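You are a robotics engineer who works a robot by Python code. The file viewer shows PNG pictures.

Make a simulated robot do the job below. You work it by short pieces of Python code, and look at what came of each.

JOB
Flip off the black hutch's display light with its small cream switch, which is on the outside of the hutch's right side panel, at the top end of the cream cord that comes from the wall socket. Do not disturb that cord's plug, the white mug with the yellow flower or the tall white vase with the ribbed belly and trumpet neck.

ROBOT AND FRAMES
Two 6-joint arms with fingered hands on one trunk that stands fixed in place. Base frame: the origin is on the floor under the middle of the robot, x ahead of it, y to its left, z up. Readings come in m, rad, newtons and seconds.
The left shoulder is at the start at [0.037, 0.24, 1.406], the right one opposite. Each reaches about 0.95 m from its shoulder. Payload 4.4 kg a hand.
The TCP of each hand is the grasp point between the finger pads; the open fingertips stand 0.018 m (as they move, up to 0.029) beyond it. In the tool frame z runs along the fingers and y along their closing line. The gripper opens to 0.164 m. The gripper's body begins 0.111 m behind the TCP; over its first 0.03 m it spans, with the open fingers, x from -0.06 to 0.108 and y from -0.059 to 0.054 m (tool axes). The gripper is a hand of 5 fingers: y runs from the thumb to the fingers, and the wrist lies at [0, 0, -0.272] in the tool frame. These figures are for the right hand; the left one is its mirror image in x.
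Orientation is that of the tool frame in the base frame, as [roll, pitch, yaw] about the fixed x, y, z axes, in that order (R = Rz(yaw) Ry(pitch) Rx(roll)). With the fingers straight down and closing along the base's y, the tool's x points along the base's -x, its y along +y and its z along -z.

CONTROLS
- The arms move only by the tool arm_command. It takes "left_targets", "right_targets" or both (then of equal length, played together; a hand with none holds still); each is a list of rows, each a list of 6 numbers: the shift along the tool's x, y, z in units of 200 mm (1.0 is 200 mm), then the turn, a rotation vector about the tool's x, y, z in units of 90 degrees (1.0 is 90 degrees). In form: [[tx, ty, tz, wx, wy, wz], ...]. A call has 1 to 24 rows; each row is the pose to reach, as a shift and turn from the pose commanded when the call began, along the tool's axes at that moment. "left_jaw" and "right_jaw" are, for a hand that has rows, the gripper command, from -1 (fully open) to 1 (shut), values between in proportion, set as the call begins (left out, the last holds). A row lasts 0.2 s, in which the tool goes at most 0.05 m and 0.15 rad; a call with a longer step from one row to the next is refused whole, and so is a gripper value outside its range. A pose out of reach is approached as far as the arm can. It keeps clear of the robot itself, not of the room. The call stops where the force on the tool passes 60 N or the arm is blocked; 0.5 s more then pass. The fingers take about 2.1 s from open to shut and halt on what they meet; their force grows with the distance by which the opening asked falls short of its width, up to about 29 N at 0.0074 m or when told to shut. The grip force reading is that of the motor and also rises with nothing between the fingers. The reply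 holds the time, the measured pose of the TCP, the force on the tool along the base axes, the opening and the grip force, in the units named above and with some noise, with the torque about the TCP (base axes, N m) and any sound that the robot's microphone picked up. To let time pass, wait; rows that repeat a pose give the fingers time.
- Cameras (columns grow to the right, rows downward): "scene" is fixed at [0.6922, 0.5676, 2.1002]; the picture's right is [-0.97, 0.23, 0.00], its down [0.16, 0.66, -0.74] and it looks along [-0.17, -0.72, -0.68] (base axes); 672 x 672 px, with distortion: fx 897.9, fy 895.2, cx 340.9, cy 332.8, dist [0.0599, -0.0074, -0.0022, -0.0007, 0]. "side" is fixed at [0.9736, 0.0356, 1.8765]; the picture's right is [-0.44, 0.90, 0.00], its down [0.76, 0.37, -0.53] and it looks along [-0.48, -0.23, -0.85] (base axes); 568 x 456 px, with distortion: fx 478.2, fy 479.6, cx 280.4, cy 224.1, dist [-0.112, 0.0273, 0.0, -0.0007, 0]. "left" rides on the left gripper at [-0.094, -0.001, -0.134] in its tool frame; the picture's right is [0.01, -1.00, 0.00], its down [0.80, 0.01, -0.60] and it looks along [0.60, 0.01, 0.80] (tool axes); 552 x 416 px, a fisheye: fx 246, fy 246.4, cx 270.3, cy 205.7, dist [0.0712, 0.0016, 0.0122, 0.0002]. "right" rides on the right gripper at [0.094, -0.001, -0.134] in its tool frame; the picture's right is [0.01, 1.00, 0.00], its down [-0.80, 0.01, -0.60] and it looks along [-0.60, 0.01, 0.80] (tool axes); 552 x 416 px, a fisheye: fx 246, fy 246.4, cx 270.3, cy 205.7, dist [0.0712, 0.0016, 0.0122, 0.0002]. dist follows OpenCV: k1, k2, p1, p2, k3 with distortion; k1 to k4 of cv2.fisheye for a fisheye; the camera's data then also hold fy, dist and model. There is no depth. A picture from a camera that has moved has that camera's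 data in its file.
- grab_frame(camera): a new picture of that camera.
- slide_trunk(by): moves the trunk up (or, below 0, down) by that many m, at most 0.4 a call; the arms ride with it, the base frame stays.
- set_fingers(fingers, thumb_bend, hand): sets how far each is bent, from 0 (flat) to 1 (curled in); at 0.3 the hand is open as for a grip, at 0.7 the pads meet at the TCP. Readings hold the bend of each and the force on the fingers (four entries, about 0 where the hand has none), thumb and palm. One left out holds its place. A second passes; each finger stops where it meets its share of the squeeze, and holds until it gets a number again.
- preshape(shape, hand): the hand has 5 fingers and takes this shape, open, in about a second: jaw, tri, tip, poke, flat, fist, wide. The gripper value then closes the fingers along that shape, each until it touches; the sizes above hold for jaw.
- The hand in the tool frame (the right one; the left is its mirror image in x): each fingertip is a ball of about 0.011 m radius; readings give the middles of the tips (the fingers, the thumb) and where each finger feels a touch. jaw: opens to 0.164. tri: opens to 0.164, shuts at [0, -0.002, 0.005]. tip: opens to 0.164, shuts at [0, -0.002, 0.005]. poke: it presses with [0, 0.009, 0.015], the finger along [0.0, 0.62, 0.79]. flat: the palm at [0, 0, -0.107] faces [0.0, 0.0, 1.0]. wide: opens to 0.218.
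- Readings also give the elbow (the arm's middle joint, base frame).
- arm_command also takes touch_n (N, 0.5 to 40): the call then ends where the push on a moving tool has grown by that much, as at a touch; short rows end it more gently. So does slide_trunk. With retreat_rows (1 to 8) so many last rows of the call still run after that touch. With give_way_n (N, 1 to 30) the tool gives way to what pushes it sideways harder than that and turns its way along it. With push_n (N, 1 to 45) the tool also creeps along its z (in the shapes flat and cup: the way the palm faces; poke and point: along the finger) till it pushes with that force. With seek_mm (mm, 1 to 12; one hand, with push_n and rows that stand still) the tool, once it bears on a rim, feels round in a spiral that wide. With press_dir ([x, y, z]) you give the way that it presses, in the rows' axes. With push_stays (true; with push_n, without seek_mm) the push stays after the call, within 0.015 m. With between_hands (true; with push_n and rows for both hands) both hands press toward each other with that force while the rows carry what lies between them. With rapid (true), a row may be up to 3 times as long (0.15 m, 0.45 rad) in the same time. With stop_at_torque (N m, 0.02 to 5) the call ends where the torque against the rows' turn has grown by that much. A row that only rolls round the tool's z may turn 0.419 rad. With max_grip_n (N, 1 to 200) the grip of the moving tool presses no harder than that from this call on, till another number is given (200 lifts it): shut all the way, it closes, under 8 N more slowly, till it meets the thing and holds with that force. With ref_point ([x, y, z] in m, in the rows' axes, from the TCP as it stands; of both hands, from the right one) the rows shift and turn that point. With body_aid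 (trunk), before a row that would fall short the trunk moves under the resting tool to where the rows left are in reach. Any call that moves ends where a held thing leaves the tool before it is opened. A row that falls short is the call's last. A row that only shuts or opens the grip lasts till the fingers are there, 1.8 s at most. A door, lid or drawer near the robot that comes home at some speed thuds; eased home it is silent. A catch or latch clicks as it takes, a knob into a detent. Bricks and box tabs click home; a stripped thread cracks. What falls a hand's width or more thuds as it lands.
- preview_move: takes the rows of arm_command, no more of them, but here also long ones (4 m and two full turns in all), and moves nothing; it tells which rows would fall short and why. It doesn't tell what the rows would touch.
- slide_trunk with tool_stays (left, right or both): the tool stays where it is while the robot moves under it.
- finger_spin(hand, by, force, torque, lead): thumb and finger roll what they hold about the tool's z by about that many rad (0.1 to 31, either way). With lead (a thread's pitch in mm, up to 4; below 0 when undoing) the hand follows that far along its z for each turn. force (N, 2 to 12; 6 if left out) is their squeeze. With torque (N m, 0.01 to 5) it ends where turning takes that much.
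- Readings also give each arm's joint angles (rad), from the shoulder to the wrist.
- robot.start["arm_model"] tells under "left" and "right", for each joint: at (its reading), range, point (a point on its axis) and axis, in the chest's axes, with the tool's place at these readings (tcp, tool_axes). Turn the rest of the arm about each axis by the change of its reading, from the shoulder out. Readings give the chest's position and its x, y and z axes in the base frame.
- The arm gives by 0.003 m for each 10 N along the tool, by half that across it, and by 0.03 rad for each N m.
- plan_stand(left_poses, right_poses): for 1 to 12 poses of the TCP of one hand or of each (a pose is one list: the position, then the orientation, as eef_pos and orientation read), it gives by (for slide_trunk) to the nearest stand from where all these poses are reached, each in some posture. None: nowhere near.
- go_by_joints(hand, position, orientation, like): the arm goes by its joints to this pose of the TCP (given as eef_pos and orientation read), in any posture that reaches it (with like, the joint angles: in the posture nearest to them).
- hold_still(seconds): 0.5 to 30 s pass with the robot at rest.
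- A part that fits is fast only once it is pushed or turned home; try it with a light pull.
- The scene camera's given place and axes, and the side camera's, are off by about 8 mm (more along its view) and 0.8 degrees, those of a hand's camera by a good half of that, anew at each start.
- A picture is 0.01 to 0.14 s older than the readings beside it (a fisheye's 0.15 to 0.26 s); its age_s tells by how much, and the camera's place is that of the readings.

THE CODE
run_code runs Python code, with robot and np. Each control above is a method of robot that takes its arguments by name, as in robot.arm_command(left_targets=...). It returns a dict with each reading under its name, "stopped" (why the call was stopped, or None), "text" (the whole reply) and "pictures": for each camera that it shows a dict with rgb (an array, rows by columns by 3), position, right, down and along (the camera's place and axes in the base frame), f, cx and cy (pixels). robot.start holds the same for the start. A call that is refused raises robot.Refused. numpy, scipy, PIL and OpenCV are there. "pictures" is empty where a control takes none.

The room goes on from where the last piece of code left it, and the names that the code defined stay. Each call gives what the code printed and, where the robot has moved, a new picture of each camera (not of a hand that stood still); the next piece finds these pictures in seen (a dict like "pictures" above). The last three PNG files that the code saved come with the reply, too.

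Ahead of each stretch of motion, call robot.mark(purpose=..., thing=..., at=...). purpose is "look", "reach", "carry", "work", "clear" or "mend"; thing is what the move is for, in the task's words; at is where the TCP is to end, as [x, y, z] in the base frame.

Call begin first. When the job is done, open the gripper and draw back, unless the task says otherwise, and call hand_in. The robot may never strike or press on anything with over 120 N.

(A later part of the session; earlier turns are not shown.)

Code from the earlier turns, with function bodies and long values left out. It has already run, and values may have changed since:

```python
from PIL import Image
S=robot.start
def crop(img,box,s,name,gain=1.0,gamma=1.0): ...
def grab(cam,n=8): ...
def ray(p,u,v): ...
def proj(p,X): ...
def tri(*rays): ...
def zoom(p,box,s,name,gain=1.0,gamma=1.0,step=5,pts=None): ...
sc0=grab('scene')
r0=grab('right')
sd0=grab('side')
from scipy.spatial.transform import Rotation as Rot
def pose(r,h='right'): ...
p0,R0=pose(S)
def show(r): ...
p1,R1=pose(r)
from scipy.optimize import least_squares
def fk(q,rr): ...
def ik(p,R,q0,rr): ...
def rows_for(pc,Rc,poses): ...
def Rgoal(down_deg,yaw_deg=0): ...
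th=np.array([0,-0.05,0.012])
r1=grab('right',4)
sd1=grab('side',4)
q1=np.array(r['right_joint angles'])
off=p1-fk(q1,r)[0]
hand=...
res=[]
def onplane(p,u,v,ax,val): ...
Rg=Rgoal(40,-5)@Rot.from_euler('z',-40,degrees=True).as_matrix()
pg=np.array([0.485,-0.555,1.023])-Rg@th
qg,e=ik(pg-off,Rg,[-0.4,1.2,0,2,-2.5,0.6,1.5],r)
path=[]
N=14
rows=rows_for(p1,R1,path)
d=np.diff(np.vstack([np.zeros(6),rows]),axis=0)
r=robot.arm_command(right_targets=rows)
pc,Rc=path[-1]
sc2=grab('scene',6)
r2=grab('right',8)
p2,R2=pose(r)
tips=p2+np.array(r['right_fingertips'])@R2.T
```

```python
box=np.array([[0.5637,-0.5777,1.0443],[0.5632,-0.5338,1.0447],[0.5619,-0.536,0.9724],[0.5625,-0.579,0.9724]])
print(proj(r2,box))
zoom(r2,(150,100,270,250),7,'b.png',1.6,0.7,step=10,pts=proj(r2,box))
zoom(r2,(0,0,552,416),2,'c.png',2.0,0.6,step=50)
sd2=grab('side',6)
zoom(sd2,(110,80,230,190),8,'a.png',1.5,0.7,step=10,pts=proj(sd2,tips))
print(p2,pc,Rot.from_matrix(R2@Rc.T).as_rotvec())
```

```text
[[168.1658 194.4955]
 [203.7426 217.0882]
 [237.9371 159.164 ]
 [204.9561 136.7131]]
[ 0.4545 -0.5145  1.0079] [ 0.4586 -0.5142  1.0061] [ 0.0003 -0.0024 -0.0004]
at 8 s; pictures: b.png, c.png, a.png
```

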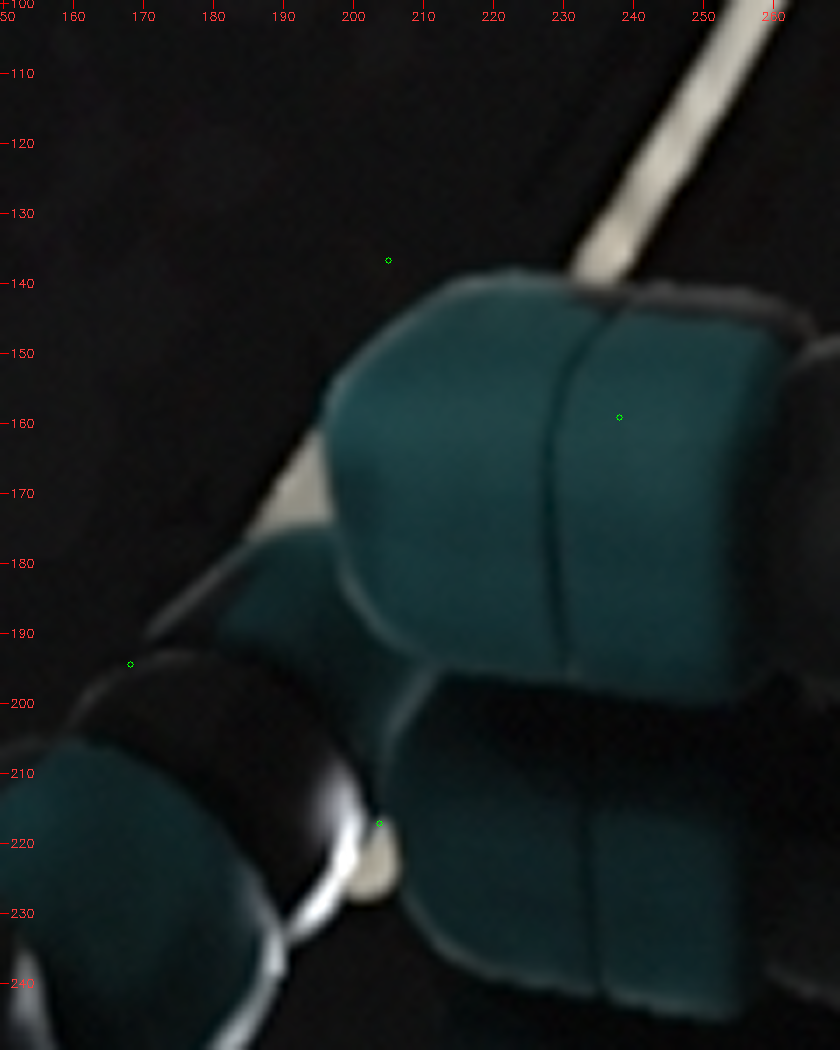

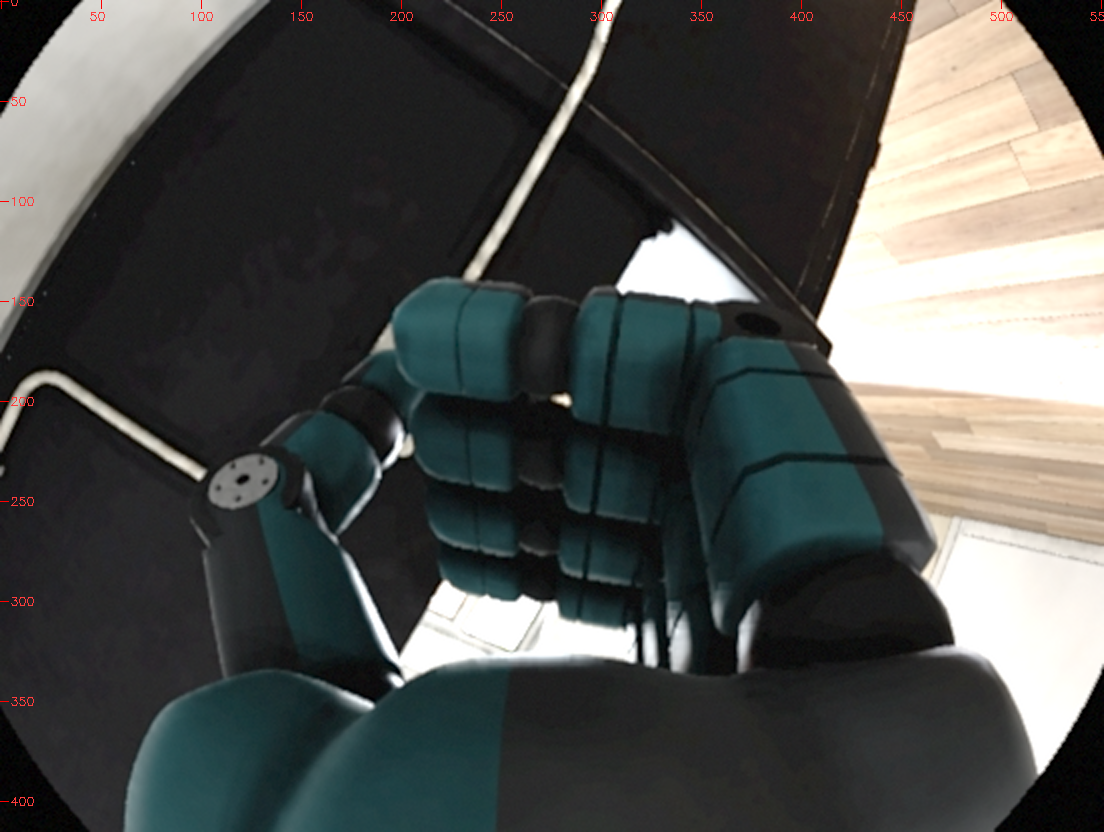

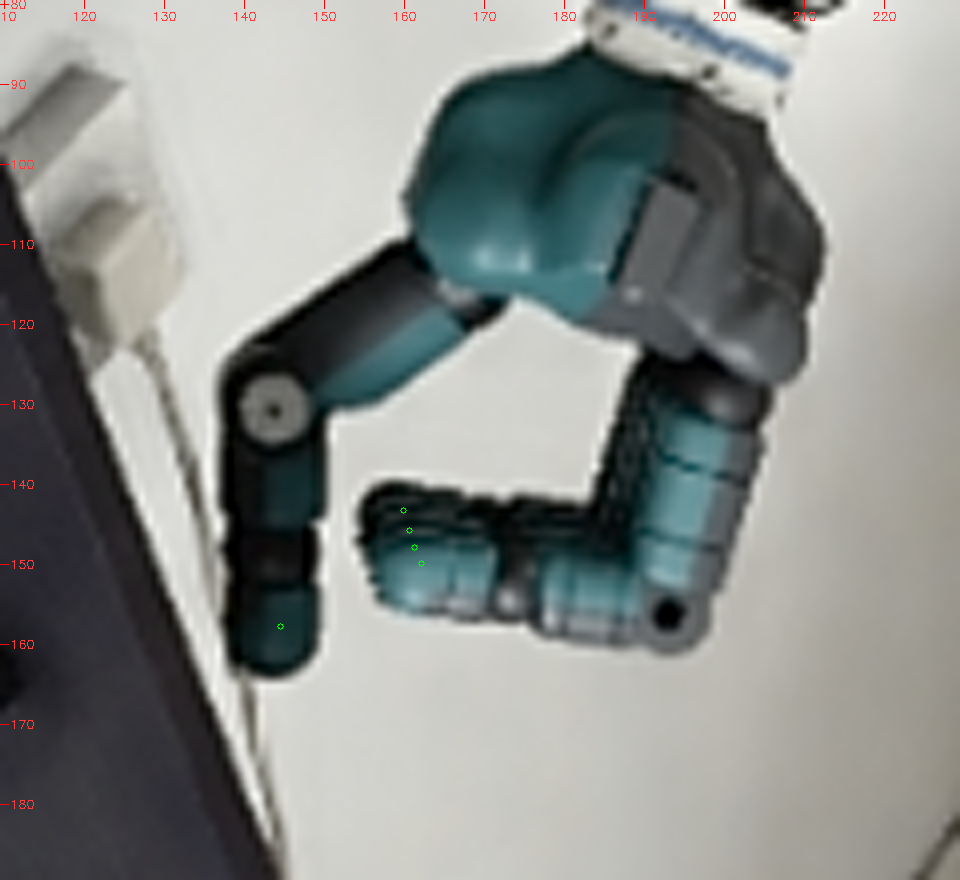

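```python
tips0=p0+np.array(S['right_fingertips'])@R0.T; tips2=tips.copy()
def adj(p,v,Rt=None):
    q=dict(p);w=v[:3];t=v[3:]
    if Rt is not None: w=Rt@w;t=Rt@t
    M=Rot.from_rotvec(w).as_matrix()
    for k in('right','down','along'): q[k]=M@np.array(p[k])
    q['position']=np.array(p['position'])+t;return q
def model(x):
    h=x[:6];s=x[6:12];d=x[12:18]
    xf,yc,zc,w,hh,xt,zt,xb,zb,rw,yaw=x[18:29]
    M=Rot.from_euler('z',yaw).as_matrix();o=np.array([xf,yc,zc])
    L=lambda a,b,c:o+M@np.array([a,b,c])
    pts=dict(btm=L(0,-w,hh),btp=L(0,w,hh),bbp=L(0,w,-hh),bbm=L(0,-w,-hh),rtm=L(xt,-rw,zt),rtp=L(xt,rw,zt),rbp=L(xb,rw,zb),rbm=L(xb,-rw,zb),cc=x[29:32],bend=x[32:35],plug=x[35:38])
    return dict(r0=adj(r0,h,R0),r2=adj(r2,h,R2),sc=adj(sc0,s),sd=adj(sd0,d)),pts
obs=[('r0','btm',191.3,240.2,.7),('r0','btp',216.3,240.2,.7),('r0','bbp',222.3,212.7,1),('r0','bbm',200.5,212.7,1),
('r0','rtm',197.5,228.8,.7),('r0','rtp',212,228.8,.7),('r0','rbp',215.5,215.5,1),('r0','rbm',203,215.5,1),
('sc','btm',259,333.4,.7),('sc','btp',263,349.7,1),('sc','bbp',265.6,378.5,.7),('sc','rtm',267,341.6,.7),('sc','rtp',270.2,350.3,.7),('sc','rbp',268,368.5,.7),
('r2','btp',204,229.5,1.5),('r0','cc',332.5,175,1.5),('r2','cc',416,173,2),('sc','cc',294.5,553,2),('sd','cc',235.5,276,1.5),
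('r0','bend',102,269.5,2),('r2','bend',22,187,2.5),('sc','plug',359,292,2),('r0','plug',98,108,2),('sd','plug',126,113,2)]
kn=[('sc',tips2[4],306.5,341.5,1.2),('sd',tips2[4],143.7,158.5,1),('sc',tips2[3],321.5,344.5,1.2),('sd',tips2[3],161.5,151.5,1),
('sc',tips0[3],385,344,1.2),('sc',tips0[0],441.5,335,1.2),('sd',tips0[4],164,71.5,1),('sd',tips0[3],231.5,112,1),
('r0',tips0[4],140.5,194,2),('r2',tips2[0],221,166,3),('r2',tips2[1],226,212,4)]
def resid(x):
    C,Pt=model(x);e=[]
    for c,k,u,v,sg in obs: e+=list((proj(C[c],Pt[k])[0]-[u,v])/sg)
    for c,X,u,v,sg in kn: e+=list((proj(C[c],X)[0]-[u,v])/sg)
    a,b=proj(C['r2'],[Pt['btm'],Pt['bbm']]);n=np.array([-(b-a)[1],(b-a)[0]]);n/=np.linalg.norm(n)
    for pt in ((185.5,175),(194,162)): e.append(n@(np.array(pt)-a)/1.0)
    e+=list(x[:3]/0.005)+list(x[3:6]/0.003)+list(x[6:9]/0.009)+list(x[9:12]/0.007)+list(x[12:15]/0.009)+list(x[15:18]/0.007)+[x[28]/0.03]
    return np.array(e)
x0=np.r_[np.zeros(18),0.563,-0.556,1.009,0.022,0.036,-0.013,0.021,-0.007,-0.021,0.013,0,0.565,-0.285,0.815,0.57,-0.72,1.08,0.343,-0.725,0.975]
sol=least_squares(resid,x0,x_scale=0.01);x=sol.x
C,Pt=model(x);print(x[:18]);print(x[18:29]);print(np.sqrt(np.diag(np.linalg.inv(sol.jac.T@sol.jac)))[18:29])
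for k,v in Pt.items(): print(k,v)
print(sol.fun.round(1))
print('thumb',tips2[4])
```

```text
[ 0.0035 -0.0092  0.0028  0.0024  0.0014 -0.0006  0.0013  0.0056 -0.007
  0.0021 -0.0062 -0.0042 -0.0005  0.0012 -0.0026  0.0008  0.0007  0.0016]
[ 0.5541 -0.5511  1.0184  0.022   0.0356 -0.0119  0.0205 -0.0067 -0.021
  0.0122  0.0075]
[0.0012 0.0011 0.0016 0.0005 0.0008 0.0009 0.0012 0.0012 0.0016 0.0006
 0.0186]
btm [ 0.5542 -0.573   1.054 ]
btp [ 0.5539 -0.5291  1.054 ]
bbp [ 0.5539 -0.5291  0.9827]
bbm [ 0.5542 -0.573   0.9827]
rtm [ 0.5423 -0.5634  1.0388]
rtp [ 0.5421 -0.539   1.0388]
rbp [ 0.5472 -0.5389  0.9974]
rbm [ 0.5474 -0.5633  0.9974]
cc [ 0.5604 -0.2849  0.816 ]
bend [ 0.5651 -0.7206  1.1236]
plug [ 0.3381 -0.7193  0.9841]
[-0.1 -0.5 -0.1  0.4  0.3  1.  -0.2  0.8 -0.2  0.  -1.2  0.4  0.3  0.3
 -0.   0.2 -0.  -1.5  0.7 -0.2  0.4  1.   0.5 -0.2 -0.3  0.9  0.3  0.2
  0.1 -1.7 -0.1 -0.5  0.5  0.3 -0.7 -0.5  0.2  0.3  0.2  0.  -0.2 -0.
 -0.2 -0.1 -0.1 -0.1  0.2  0.1  0.3  0.4  0.1  0.3 -0.4 -0.5 -0.1 -0.6
 -0.8  0.1 -0.9 -0.2 -0.1 -0.6 -0.1  0.6 -0.6 -0.1  0.5 -1.2  0.5 -0.4
 -0.6 -0.6  0.7 -1.8  0.6  0.8  0.5 -0.2  0.1  0.6 -0.8  0.3 -0.9 -0.6
 -0.1  0.1 -0.3  0.1  0.1  0.2  0.2]
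thumb [ 0.4747 -0.5547  1.0309]
at 8 s; pictures: none, as the robot has not moved
```

```python
tt=tips2[4]
goal=np.array([0.532,-0.5512,1.0318])   # thumb-tip centre at first touch
D=goal-tt;print(D)
xs=[0.005,0.010,0.015,0.020,0.025,0.030,0.035,0.040,0.0445,0.0485,0.0515,0.054]+list(0.054+0.0014*np.arange(1,12))
poses=[]
for dx in xs:
    s=min(1,dx/0.035)
    poses.append((p2+np.array([dx,D[1]*s,D[2]*s]),R2))
rows=rows_for(p2,R2,poses)
print(robot.preview_move(right_targets=rows)['text'])
robot.mark(purpose="work",thing="the hutch's small cream light switch",at=[float(v) for v in p2+D+[0.005,0,0]])
r=robot.arm_command(right_targets=rows,touch_n=6)
print(r['text'])
p3,R3=pose(r);tips3=p3+np.array(r['right_fingertips'])@R3.T;print(tips3)
sc3=grab('scene',8)
zoom(sc3,(240,300,320,395),10,'a.png',1.4,0.8,step=10)
```

```text
[0.0573 0.0035 0.0009]
every row is in reach
right fingertips at the last pose, as now bent (base frame): [[0.483, -0.553, 1.018], [0.499, -0.536, 1.035], [0.514, -0.519, 1.052], [0.53, -0.502, 1.069], [0.544, -0.552, 1.033]]
clock: 10.8
left_eef_pos: [0.6525, 0.2417, 1.0023]
left_orientation: [3.139, -0.002, 3.141]
left_ft_force: [0.1, 0.0, 0.6]
left_torque: [0.01, 0.01, 0.02]
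left_grip_width: 0.164
left_grip_force: 0.2
left_shape: jaw
left_bend: [0.3, 0.3]
left_finger forces: [0.0, 0.1, 0.1, 0.0, 0.0, 0.0]
left_fingertips: [[-0.043, 0.0935, 0.0058], [-0.014, 0.0925, 0.0061], [0.0141, 0.0935, 0.0062], [0.043, 0.0935, 0.0055], [-0.0001, -0.0962, 0.0034]]
left_joint angles: [0.881, 0.237, 0.0, 1.026, 0.272, -1.878, 1.705]
left_elbow: [0.328, 0.2788, 1.21]
right_eef_pos: [0.507, -0.5114, 1.0105]
right_orientation: [-2.485, 0.631, -2.312]
right_ft_force: [-2.6, 1.0, 0.2]
right_torque: [-0.01, -0.08, -0.09]
right_grip_width: 0.0479
right_grip_force: 1.4
right_shape: fingers
right_bend: [0.9, 0.52]
right_finger forces: [0.0, 0.0, 0.0, 0.0, 2.2, 0.0]
right_fingertips: [[0.0431, -0.0238, -0.0345], [0.0139, -0.0238, -0.0334], [-0.0144, -0.0245, -0.0336], [-0.0432, -0.0247, -0.0342], [0.0006, -0.0509, 0.004]]
right_touch: [-, -, -, -, [-0.0086, -0.057, 0.0207]]
right_joint angles: [-0.281, 1.052, 0.0, 1.969, -2.559, 0.702, 1.433]
right_elbow: [-0.027, -0.5476, 1.2231]
right joints allow a turn about the tool's z of: [1.571, -4.363]
trunk travel left (down, up): [-0.65, 0.092]
chest position: [0.0079, -0.0026, 1.3977]
chest axes: [[1.0, 0.0, -0.0069], [0.0, 1.0, 0.002], [0.0069, -0.002, 1.0]]
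heard: click
stopped in row 13 (right hand): the force on the tool changed by as much as was asked; the commanded pose now lies on the row's line, as far along as the tool got
[[ 0.4652 -0.5538  1.0189]
 [ 0.482  -0.5365  1.0354]
 [ 0.4975 -0.5202  1.0526]
 [ 0.5128 -0.5031  1.07  ]
 [ 0.5271 -0.5528  1.0327]]
at 11 s; pictures: scene, right, side, a.png
```

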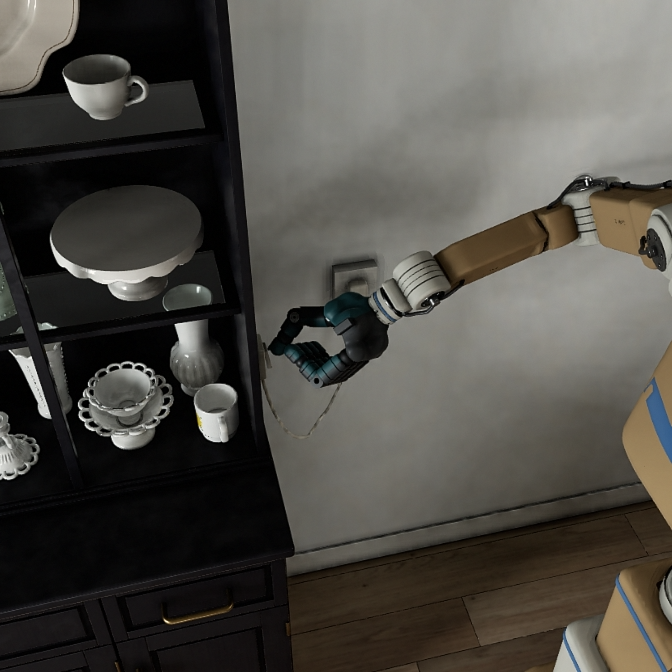

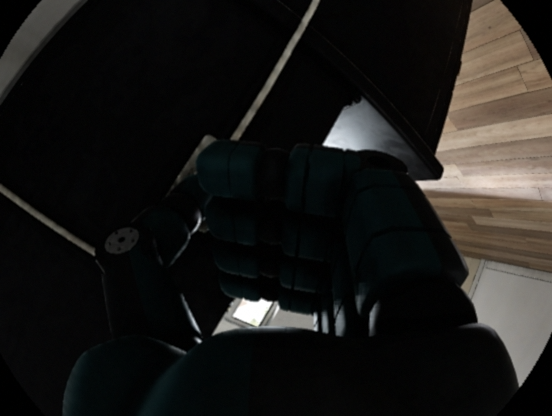

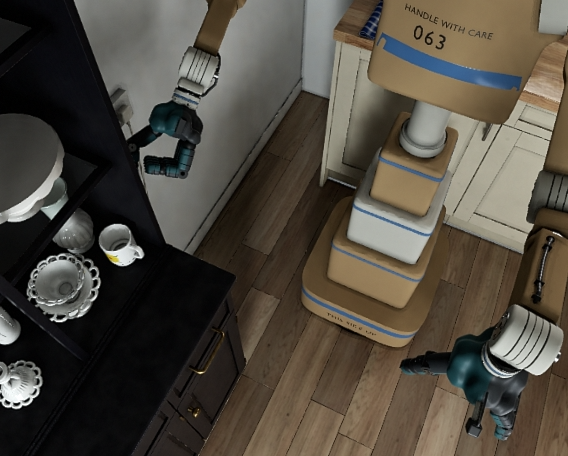

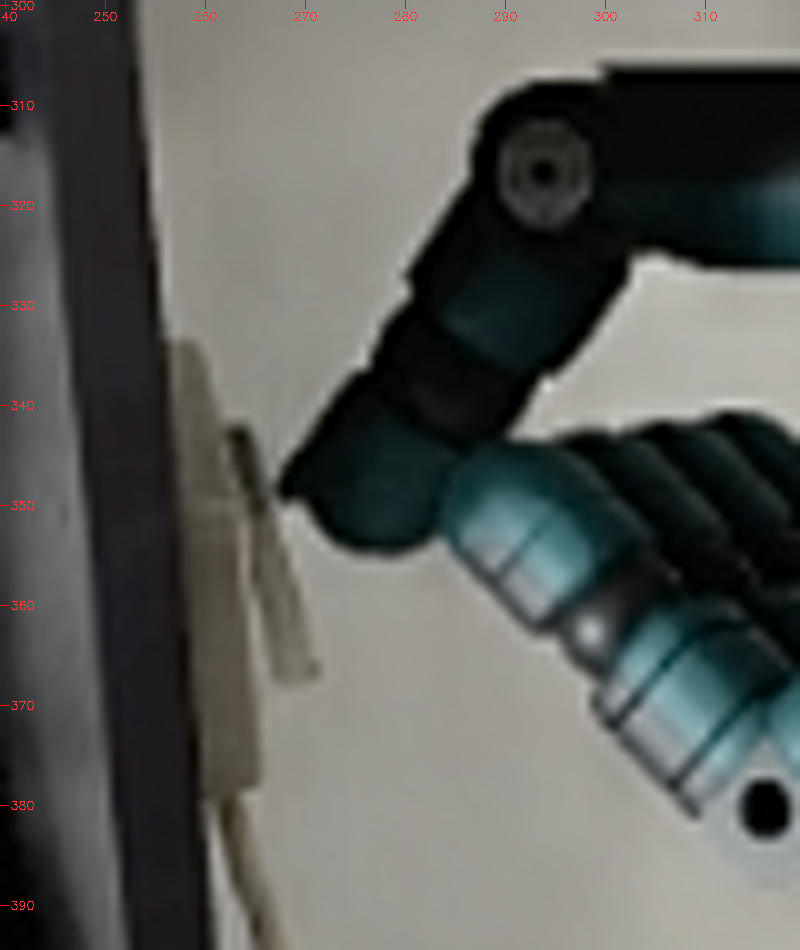

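```python
N=8
Dv=np.array([-0.12,0.03,0.03])
poses=[]
for i in range(1,N+1):
    s=i/N;s=3*s*s-2*s**3
    poses.append((p3+np.array([Dv[0]*s,Dv[1]*s*s,Dv[2]*s*s]),R3))
rows=rows_for(p3,R3,poses)
q=np.array(r['right_joint angles'])
for p_,R_ in poses:
    q,e=ik(p_-(p3-fk(r['right_joint angles'],r)[0]),R_,q,r);print(q.round(2),round(e,4),fk(q,r)[2][3])
print(robot.preview_move(right_targets=rows)['text'])
```

```text
[-0.3   1.07  0.    1.98 -2.56  0.7   1.45] 0.0 [-0.0319 -0.5511  1.2312]
[-0.35  1.11  0.    2.01 -2.59  0.67  1.51] 0.0 [-0.0422 -0.5566  1.2451]
[-0.42  1.16  0.    2.06 -2.64  0.63  1.62] 0.0 [-0.0549 -0.5643  1.2679]
[-0.51  1.25  0.    2.12 -2.74  0.59  1.78] 0.0 [-0.0653 -0.5732  1.2994]
[-0.6   1.34  0.    2.18 -2.86  0.56  1.97] 0.0032 [-0.0681 -0.5811  1.3337]
[-0.62  1.37  0.    2.22 -2.86  0.6   2.01] 0.0176 [-0.0652 -0.5839  1.3459]
[-0.63  1.39  0.    2.26 -2.86  0.64  2.03] 0.0277 [-0.0632 -0.5853  1.352 ]
[-0.63  1.4   0.    2.28 -2.86  0.66  2.04] 0.0315 [-0.0624 -0.5857  1.3539]
right hand would fall short: row 6, 7, 8 (row 6: joint 4 at its end (1 is at the shoulder); short by 0.02 m and 0.0 rad; another posture of the arm reaches the last pose; with body_aid the robot looks for a place from which the rows are in reach)
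right fingertips at the last pose, as now bent (base frame): [[0.346, -0.523, 1.048], [0.362, -0.506, 1.065], [0.377, -0.489, 1.082], [0.393, -0.472, 1.099], [0.408, -0.522, 1.063]]
at 11 s; pictures: scene, side
```

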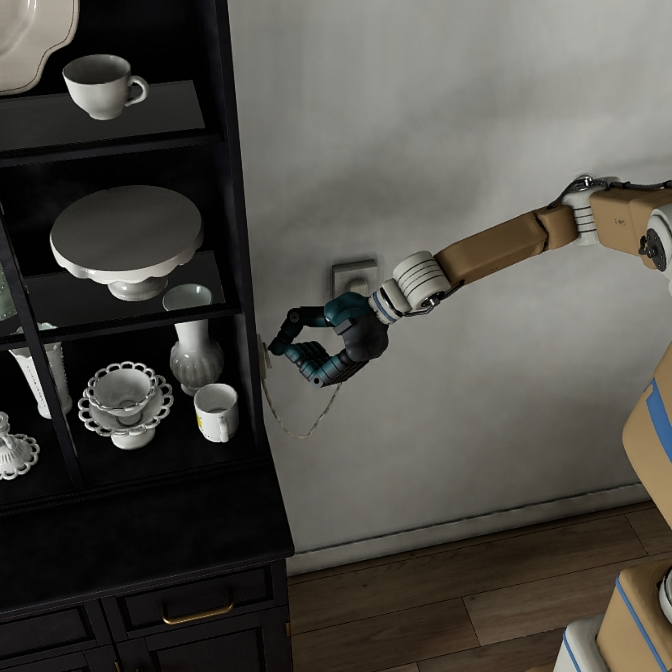

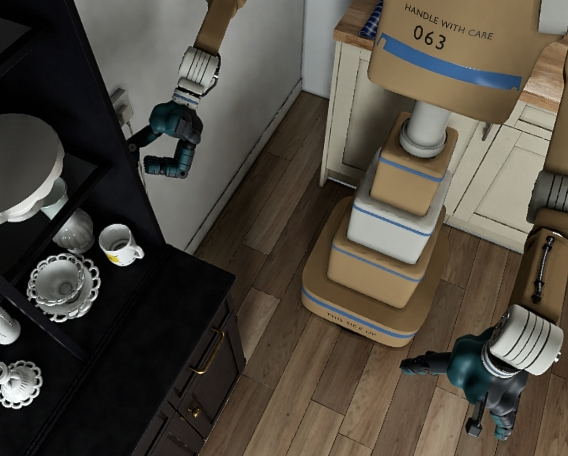

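```python
N=9
Dv=np.array([-0.125,0.035,0.03])
poses=[]
for i in range(1,N+1):
    s=i/N;s=3*s*s-2*s**3
    poses.append((p3+np.array([Dv[0]*s,Dv[1]*s*s,Dv[2]*s*s]),Rot.from_euler('y',25*s**1.3,degrees=True).as_matrix()@R3))
rows=rows_for(p3,R3,poses)
q=np.array(r['right_joint angles'])
for p_,R_ in poses:
    q,e=ik(p_-(p3-fk(r['right_joint angles'],r)[0]),R_,q,r);print(q.round(2),round(e,4),fk(q,r)[2][3],p_+R_@np.array([0,-0.05,0.004]))
t=robot.preview_move(right_targets=rows)['text'];print(t)
if 'every row is in reach' in t:
    robot.mark(purpose="clear",thing="the hutch's small cream light switch",at=[float(v) for v in poses[-1][0]])
    r=robot.arm_command(right_targets=rows);show(r)
    if r['stopped'] is None:
        r=robot.preshape(shape='jaw',hand='right');print(r['text'])
    sc4=grab('scene',8);r4=grab('right',8);sd4=grab('side',8)
    zoom(sc4,(240,320,290,395),10,'a.png',1.4,0.8)
    df=np.clip(128+4*(sc4['avg']-sc0['avg']),0,255).astype(np.uint8);Image.fromarray(df).save('b.png')
    df=np.clip(128+4*(sd4['avg']-sd0['avg']),0,255).astype(np.uint8);Image.fromarray(df).save('c.png')
```

```text
[-0.29  1.07  0.    1.98 -2.55  0.7   1.44] 0.0 [-0.0303 -0.5511  1.2307] [ 0.523  -0.5517  1.0325]
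[-0.32  1.11  0.    2.   -2.54  0.71  1.48] 0.0 [-0.035  -0.5573  1.2441] [ 0.512  -0.5511  1.0325]
[-0.36  1.17  0.    2.04 -2.52  0.73  1.53] 0.0 [-0.0386 -0.5668  1.2664] [ 0.4963 -0.5493  1.033 ]
[-0.4   1.26  0.    2.09 -2.48  0.76  1.59] 0.0 [-0.0382 -0.5778  1.2972] [ 0.4779 -0.5456  1.0348]
[-0.44  1.38  0.    2.14 -2.41  0.79  1.65] 0.0 [-0.032  -0.5879  1.3352] [ 0.4585 -0.5398  1.0379]
[-0.47  1.51  0.    2.19 -2.34  0.8   1.73] 0.0 [-0.0198 -0.5945  1.3776] [ 0.4401 -0.5325  1.0422]
[-0.5   1.64  0.    2.22 -2.27  0.78  1.79] 0.0 [-0.0031 -0.5957  1.4203] [ 0.4245 -0.525   1.0468]
[-0.54  1.76  0.    2.25 -2.22  0.75  1.86] 0.0 [ 0.0151 -0.5917  1.4583] [ 0.4136 -0.5191  1.0505]
[-0.57  1.83  0.    2.25 -2.2   0.71  1.9 ] 0.0 [ 0.0266 -0.5873  1.4788] [ 0.4096 -0.5167  1.052 ]
every row is in reach
right fingertips at the last pose, as now bent (base frame): [[0.348, -0.518, 1.065], [0.37, -0.501, 1.074], [0.391, -0.484, 1.082], [0.412, -0.467, 1.091], [0.41, -0.517, 1.052]]
stopped None clock 13.1
right_eef_pos [0.3841, -0.4751, 1.0393]
right_orientation [-2.821, 0.306, -2.464]
right_ft_force [0.0, 0.2, 0.6]
right_torque [0.03, -0.01, 0.0]
right_grip_width 0.0475
right_grip_force 0.2
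right_shape fingers
right_bend [0.9, 0.52]
right_finger forces [0.1, 0.0, 0.0, 0.0, 0.0, 0.0]
right_fingertips [[0.0431, -0.0238, -0.0345], [0.0139, -0.0238, -0.0334], [-0.0144, -0.0245, -0.0336], [-0.0432, -0.0247, -0.0342], [-0.0001, -0.0519, 0.003]]
right_joint angles [-0.508, 1.723, 0.0, 2.253, -2.19, 0.803, 1.815]
right_elbow [0.0126, -0.5936, 1.4473]
right joints allow a turn about the tool's z of [1.222, -4.712]
clock: 14.0
left_eef_pos: [0.6526, 0.2417, 1.0021]
left_orientation: [3.139, -0.002, 3.141]
left_ft_force: [0.7, -0.4, 0.7]
left_torque: [0.0, -0.01, 0.01]
left_grip_width: 0.164
left_grip_force: 0.0
left_shape: jaw
left_bend: [0.3, 0.3]
left_finger forces: [0.1, 0.0, 0.0, 0.0, 0.0, 0.0]
left_fingertips: [[-0.043, 0.0935, 0.0058], [-0.014, 0.0925, 0.0061], [0.0141, 0.0935, 0.0062], [0.043, 0.0935, 0.0055], [-0.0001, -0.0962, 0.0034]]
left_joint angles: [0.881, 0.239, 0.0, 1.028, 0.274, -1.878, 1.707]
left_elbow: [0.3266, 0.2781, 1.2066]
right_eef_pos: [0.3842, -0.4748, 1.0395]
right_orientation: [-2.821, 0.306, -2.464]
right_ft_force: [0.4, -0.9, -0.1]
right_torque: [-0.03, -0.01, 0.0]
right_grip_width: 0.162
right_grip_force: 0.1
right_shape: jaw
right_bend: [0.35, 0.3]
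right_finger forces: [0.1, 0.0, 0.1, 0.0, 0.0, 0.0]
right_fingertips: [[0.0429, 0.0838, 0.0099], [0.0136, 0.0834, 0.0103], [-0.0144, 0.0844, 0.0101], [-0.0433, 0.0843, 0.0096], [0.0, -0.0907, 0.006]]
right_joint angles: [-0.508, 1.723, 0.0, 2.253, -2.189, 0.803, 1.815]
right_elbow: [0.0126, -0.5936, 1.4473]
trunk travel left (down, up): [-0.65, 0.092]
chest position: [0.0084, -0.0028, 1.3977]
chest axes: [[1.0, 0.0, -0.0072], [0.0, 1.0, 0.0021], [0.0072, -0.0021, 1.0]]
at 14 s; pictures: scene, right, side, a.png, b.png, c.png
```

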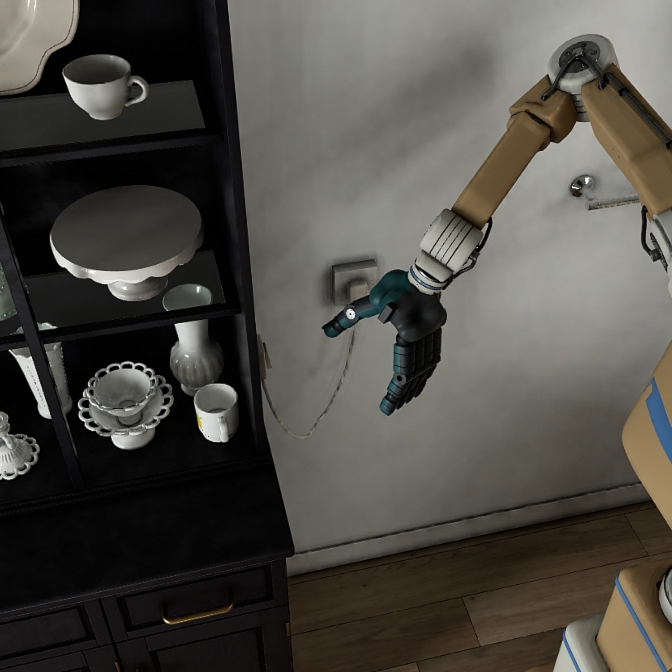

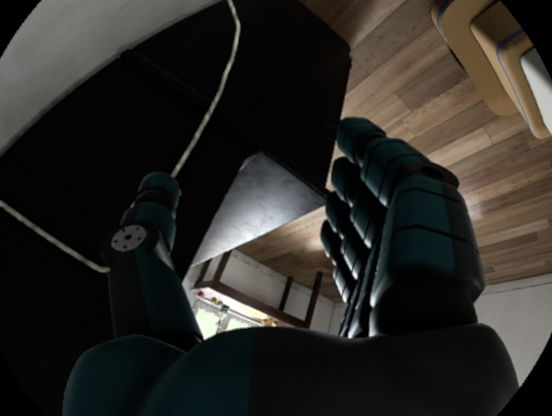

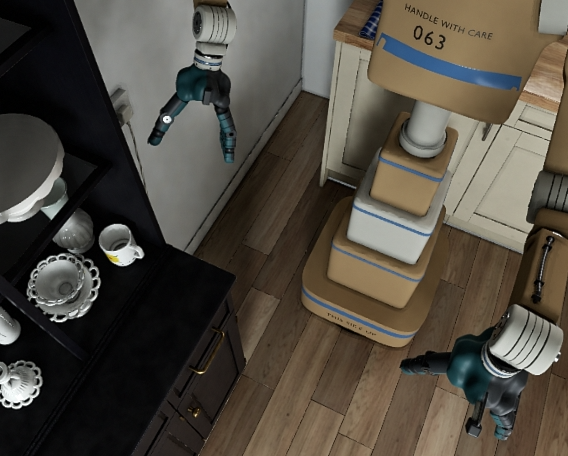

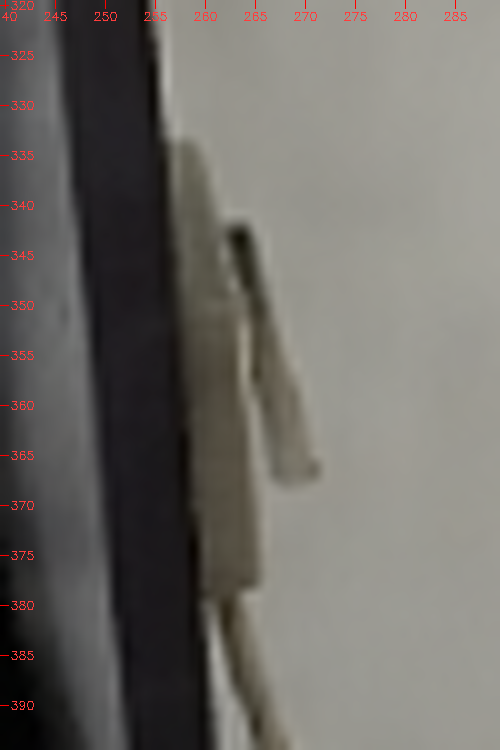

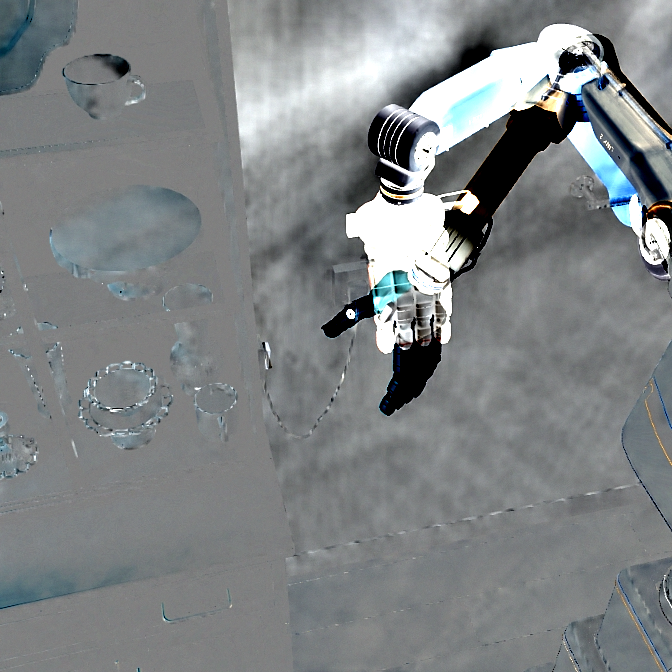

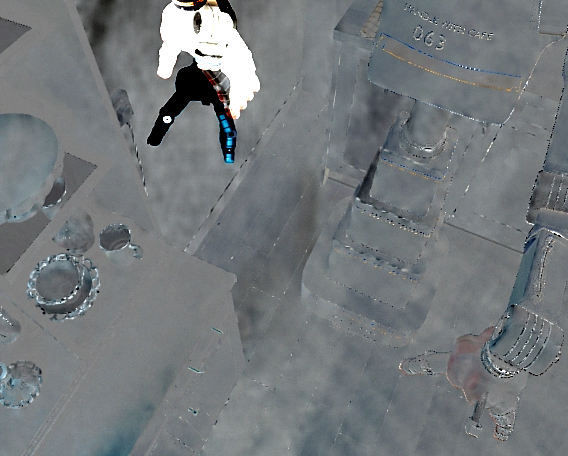

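```python
for n,b in dict(platter=(0,10,50,70),cakestand=(80,205,170,250),counter=(0,570,90,590),floor=(420,610,520,660)).items():
    print(n,*[p['avg'][b[1]:b[3],b[0]:b[2]].mean((0,1)).round(1) for p in (sc0,sc2,sc3,sc4)])
Image.fromarray(np.hstack([sc0['rgb'][:480,:390],sc4['rgb'][:480,:390]])).resize((1560,960)).save('a.png')
```

```text
platter [169.5 157.2 143.1] [169.5 157.2 143.1] [153.9 147.5 135.8] [153.9 147.5 135.8]
cakestand [55.7 51.7 46.2] [55.7 51.7 46.2] [54.5 53.1 48.8] [54.4 53.1 48.8]
counter [13.6  9.4  8.5] [13.7  9.4  8.5] [7.  6.9 7.3] [7.  6.8 7.2]
floor [62.2 48.9 35.6] [61.8 48.5 35.3] [61.6 49.1 36. ] [61.5 49.1 36. ]
at 14 s; pictures: a.png
```

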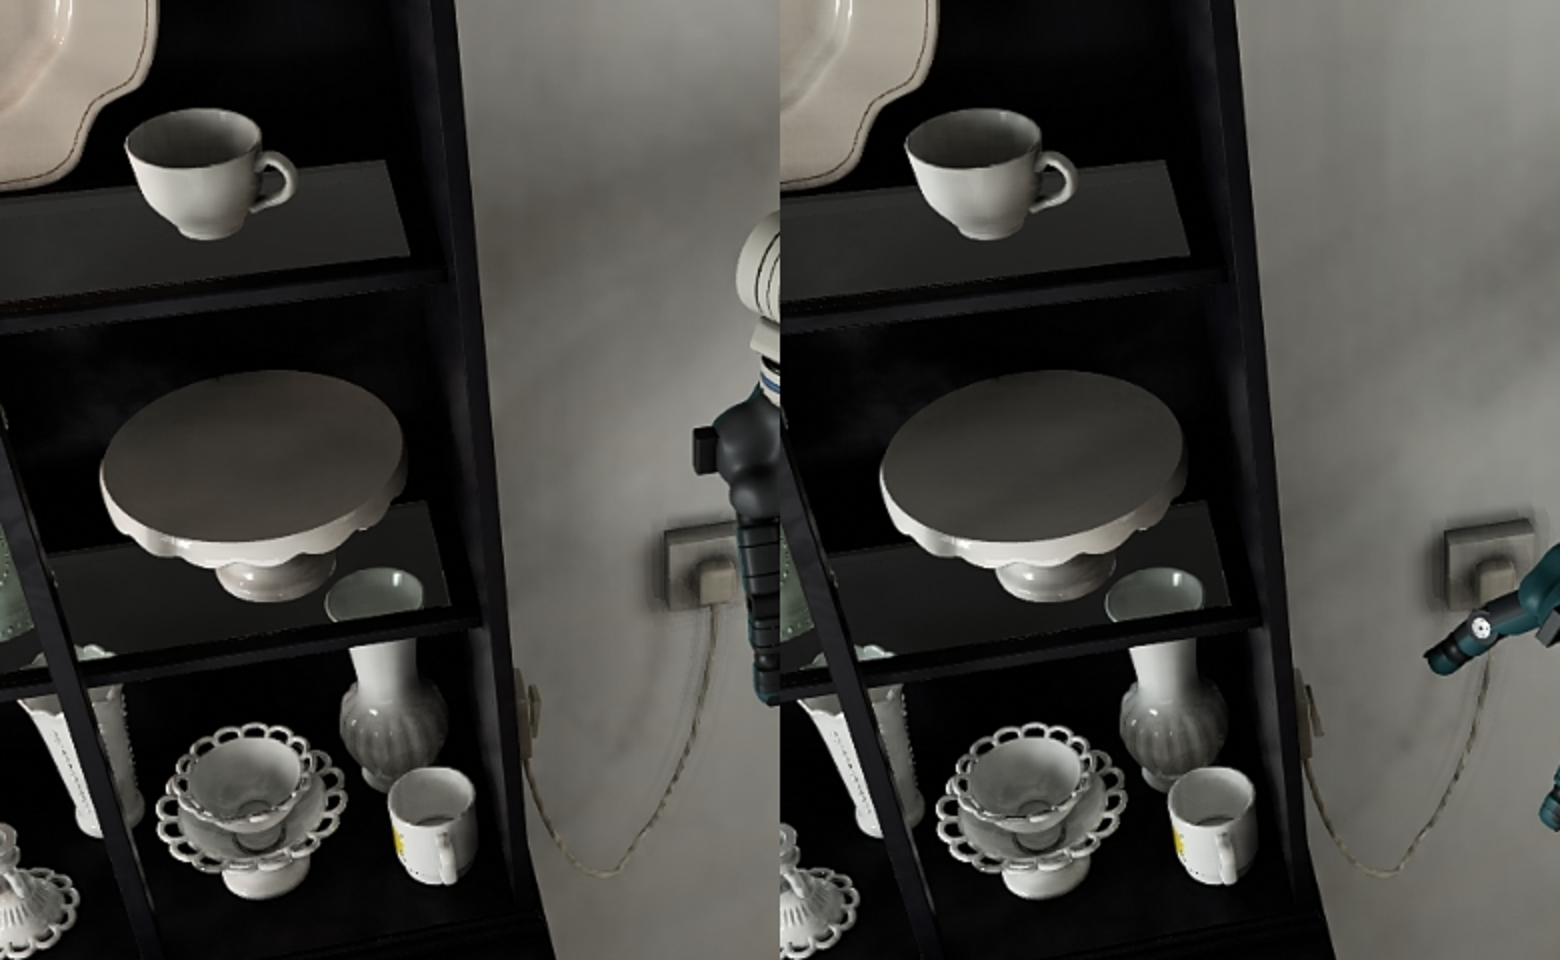

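Request:
hand_in()

```text
Handed in.
```

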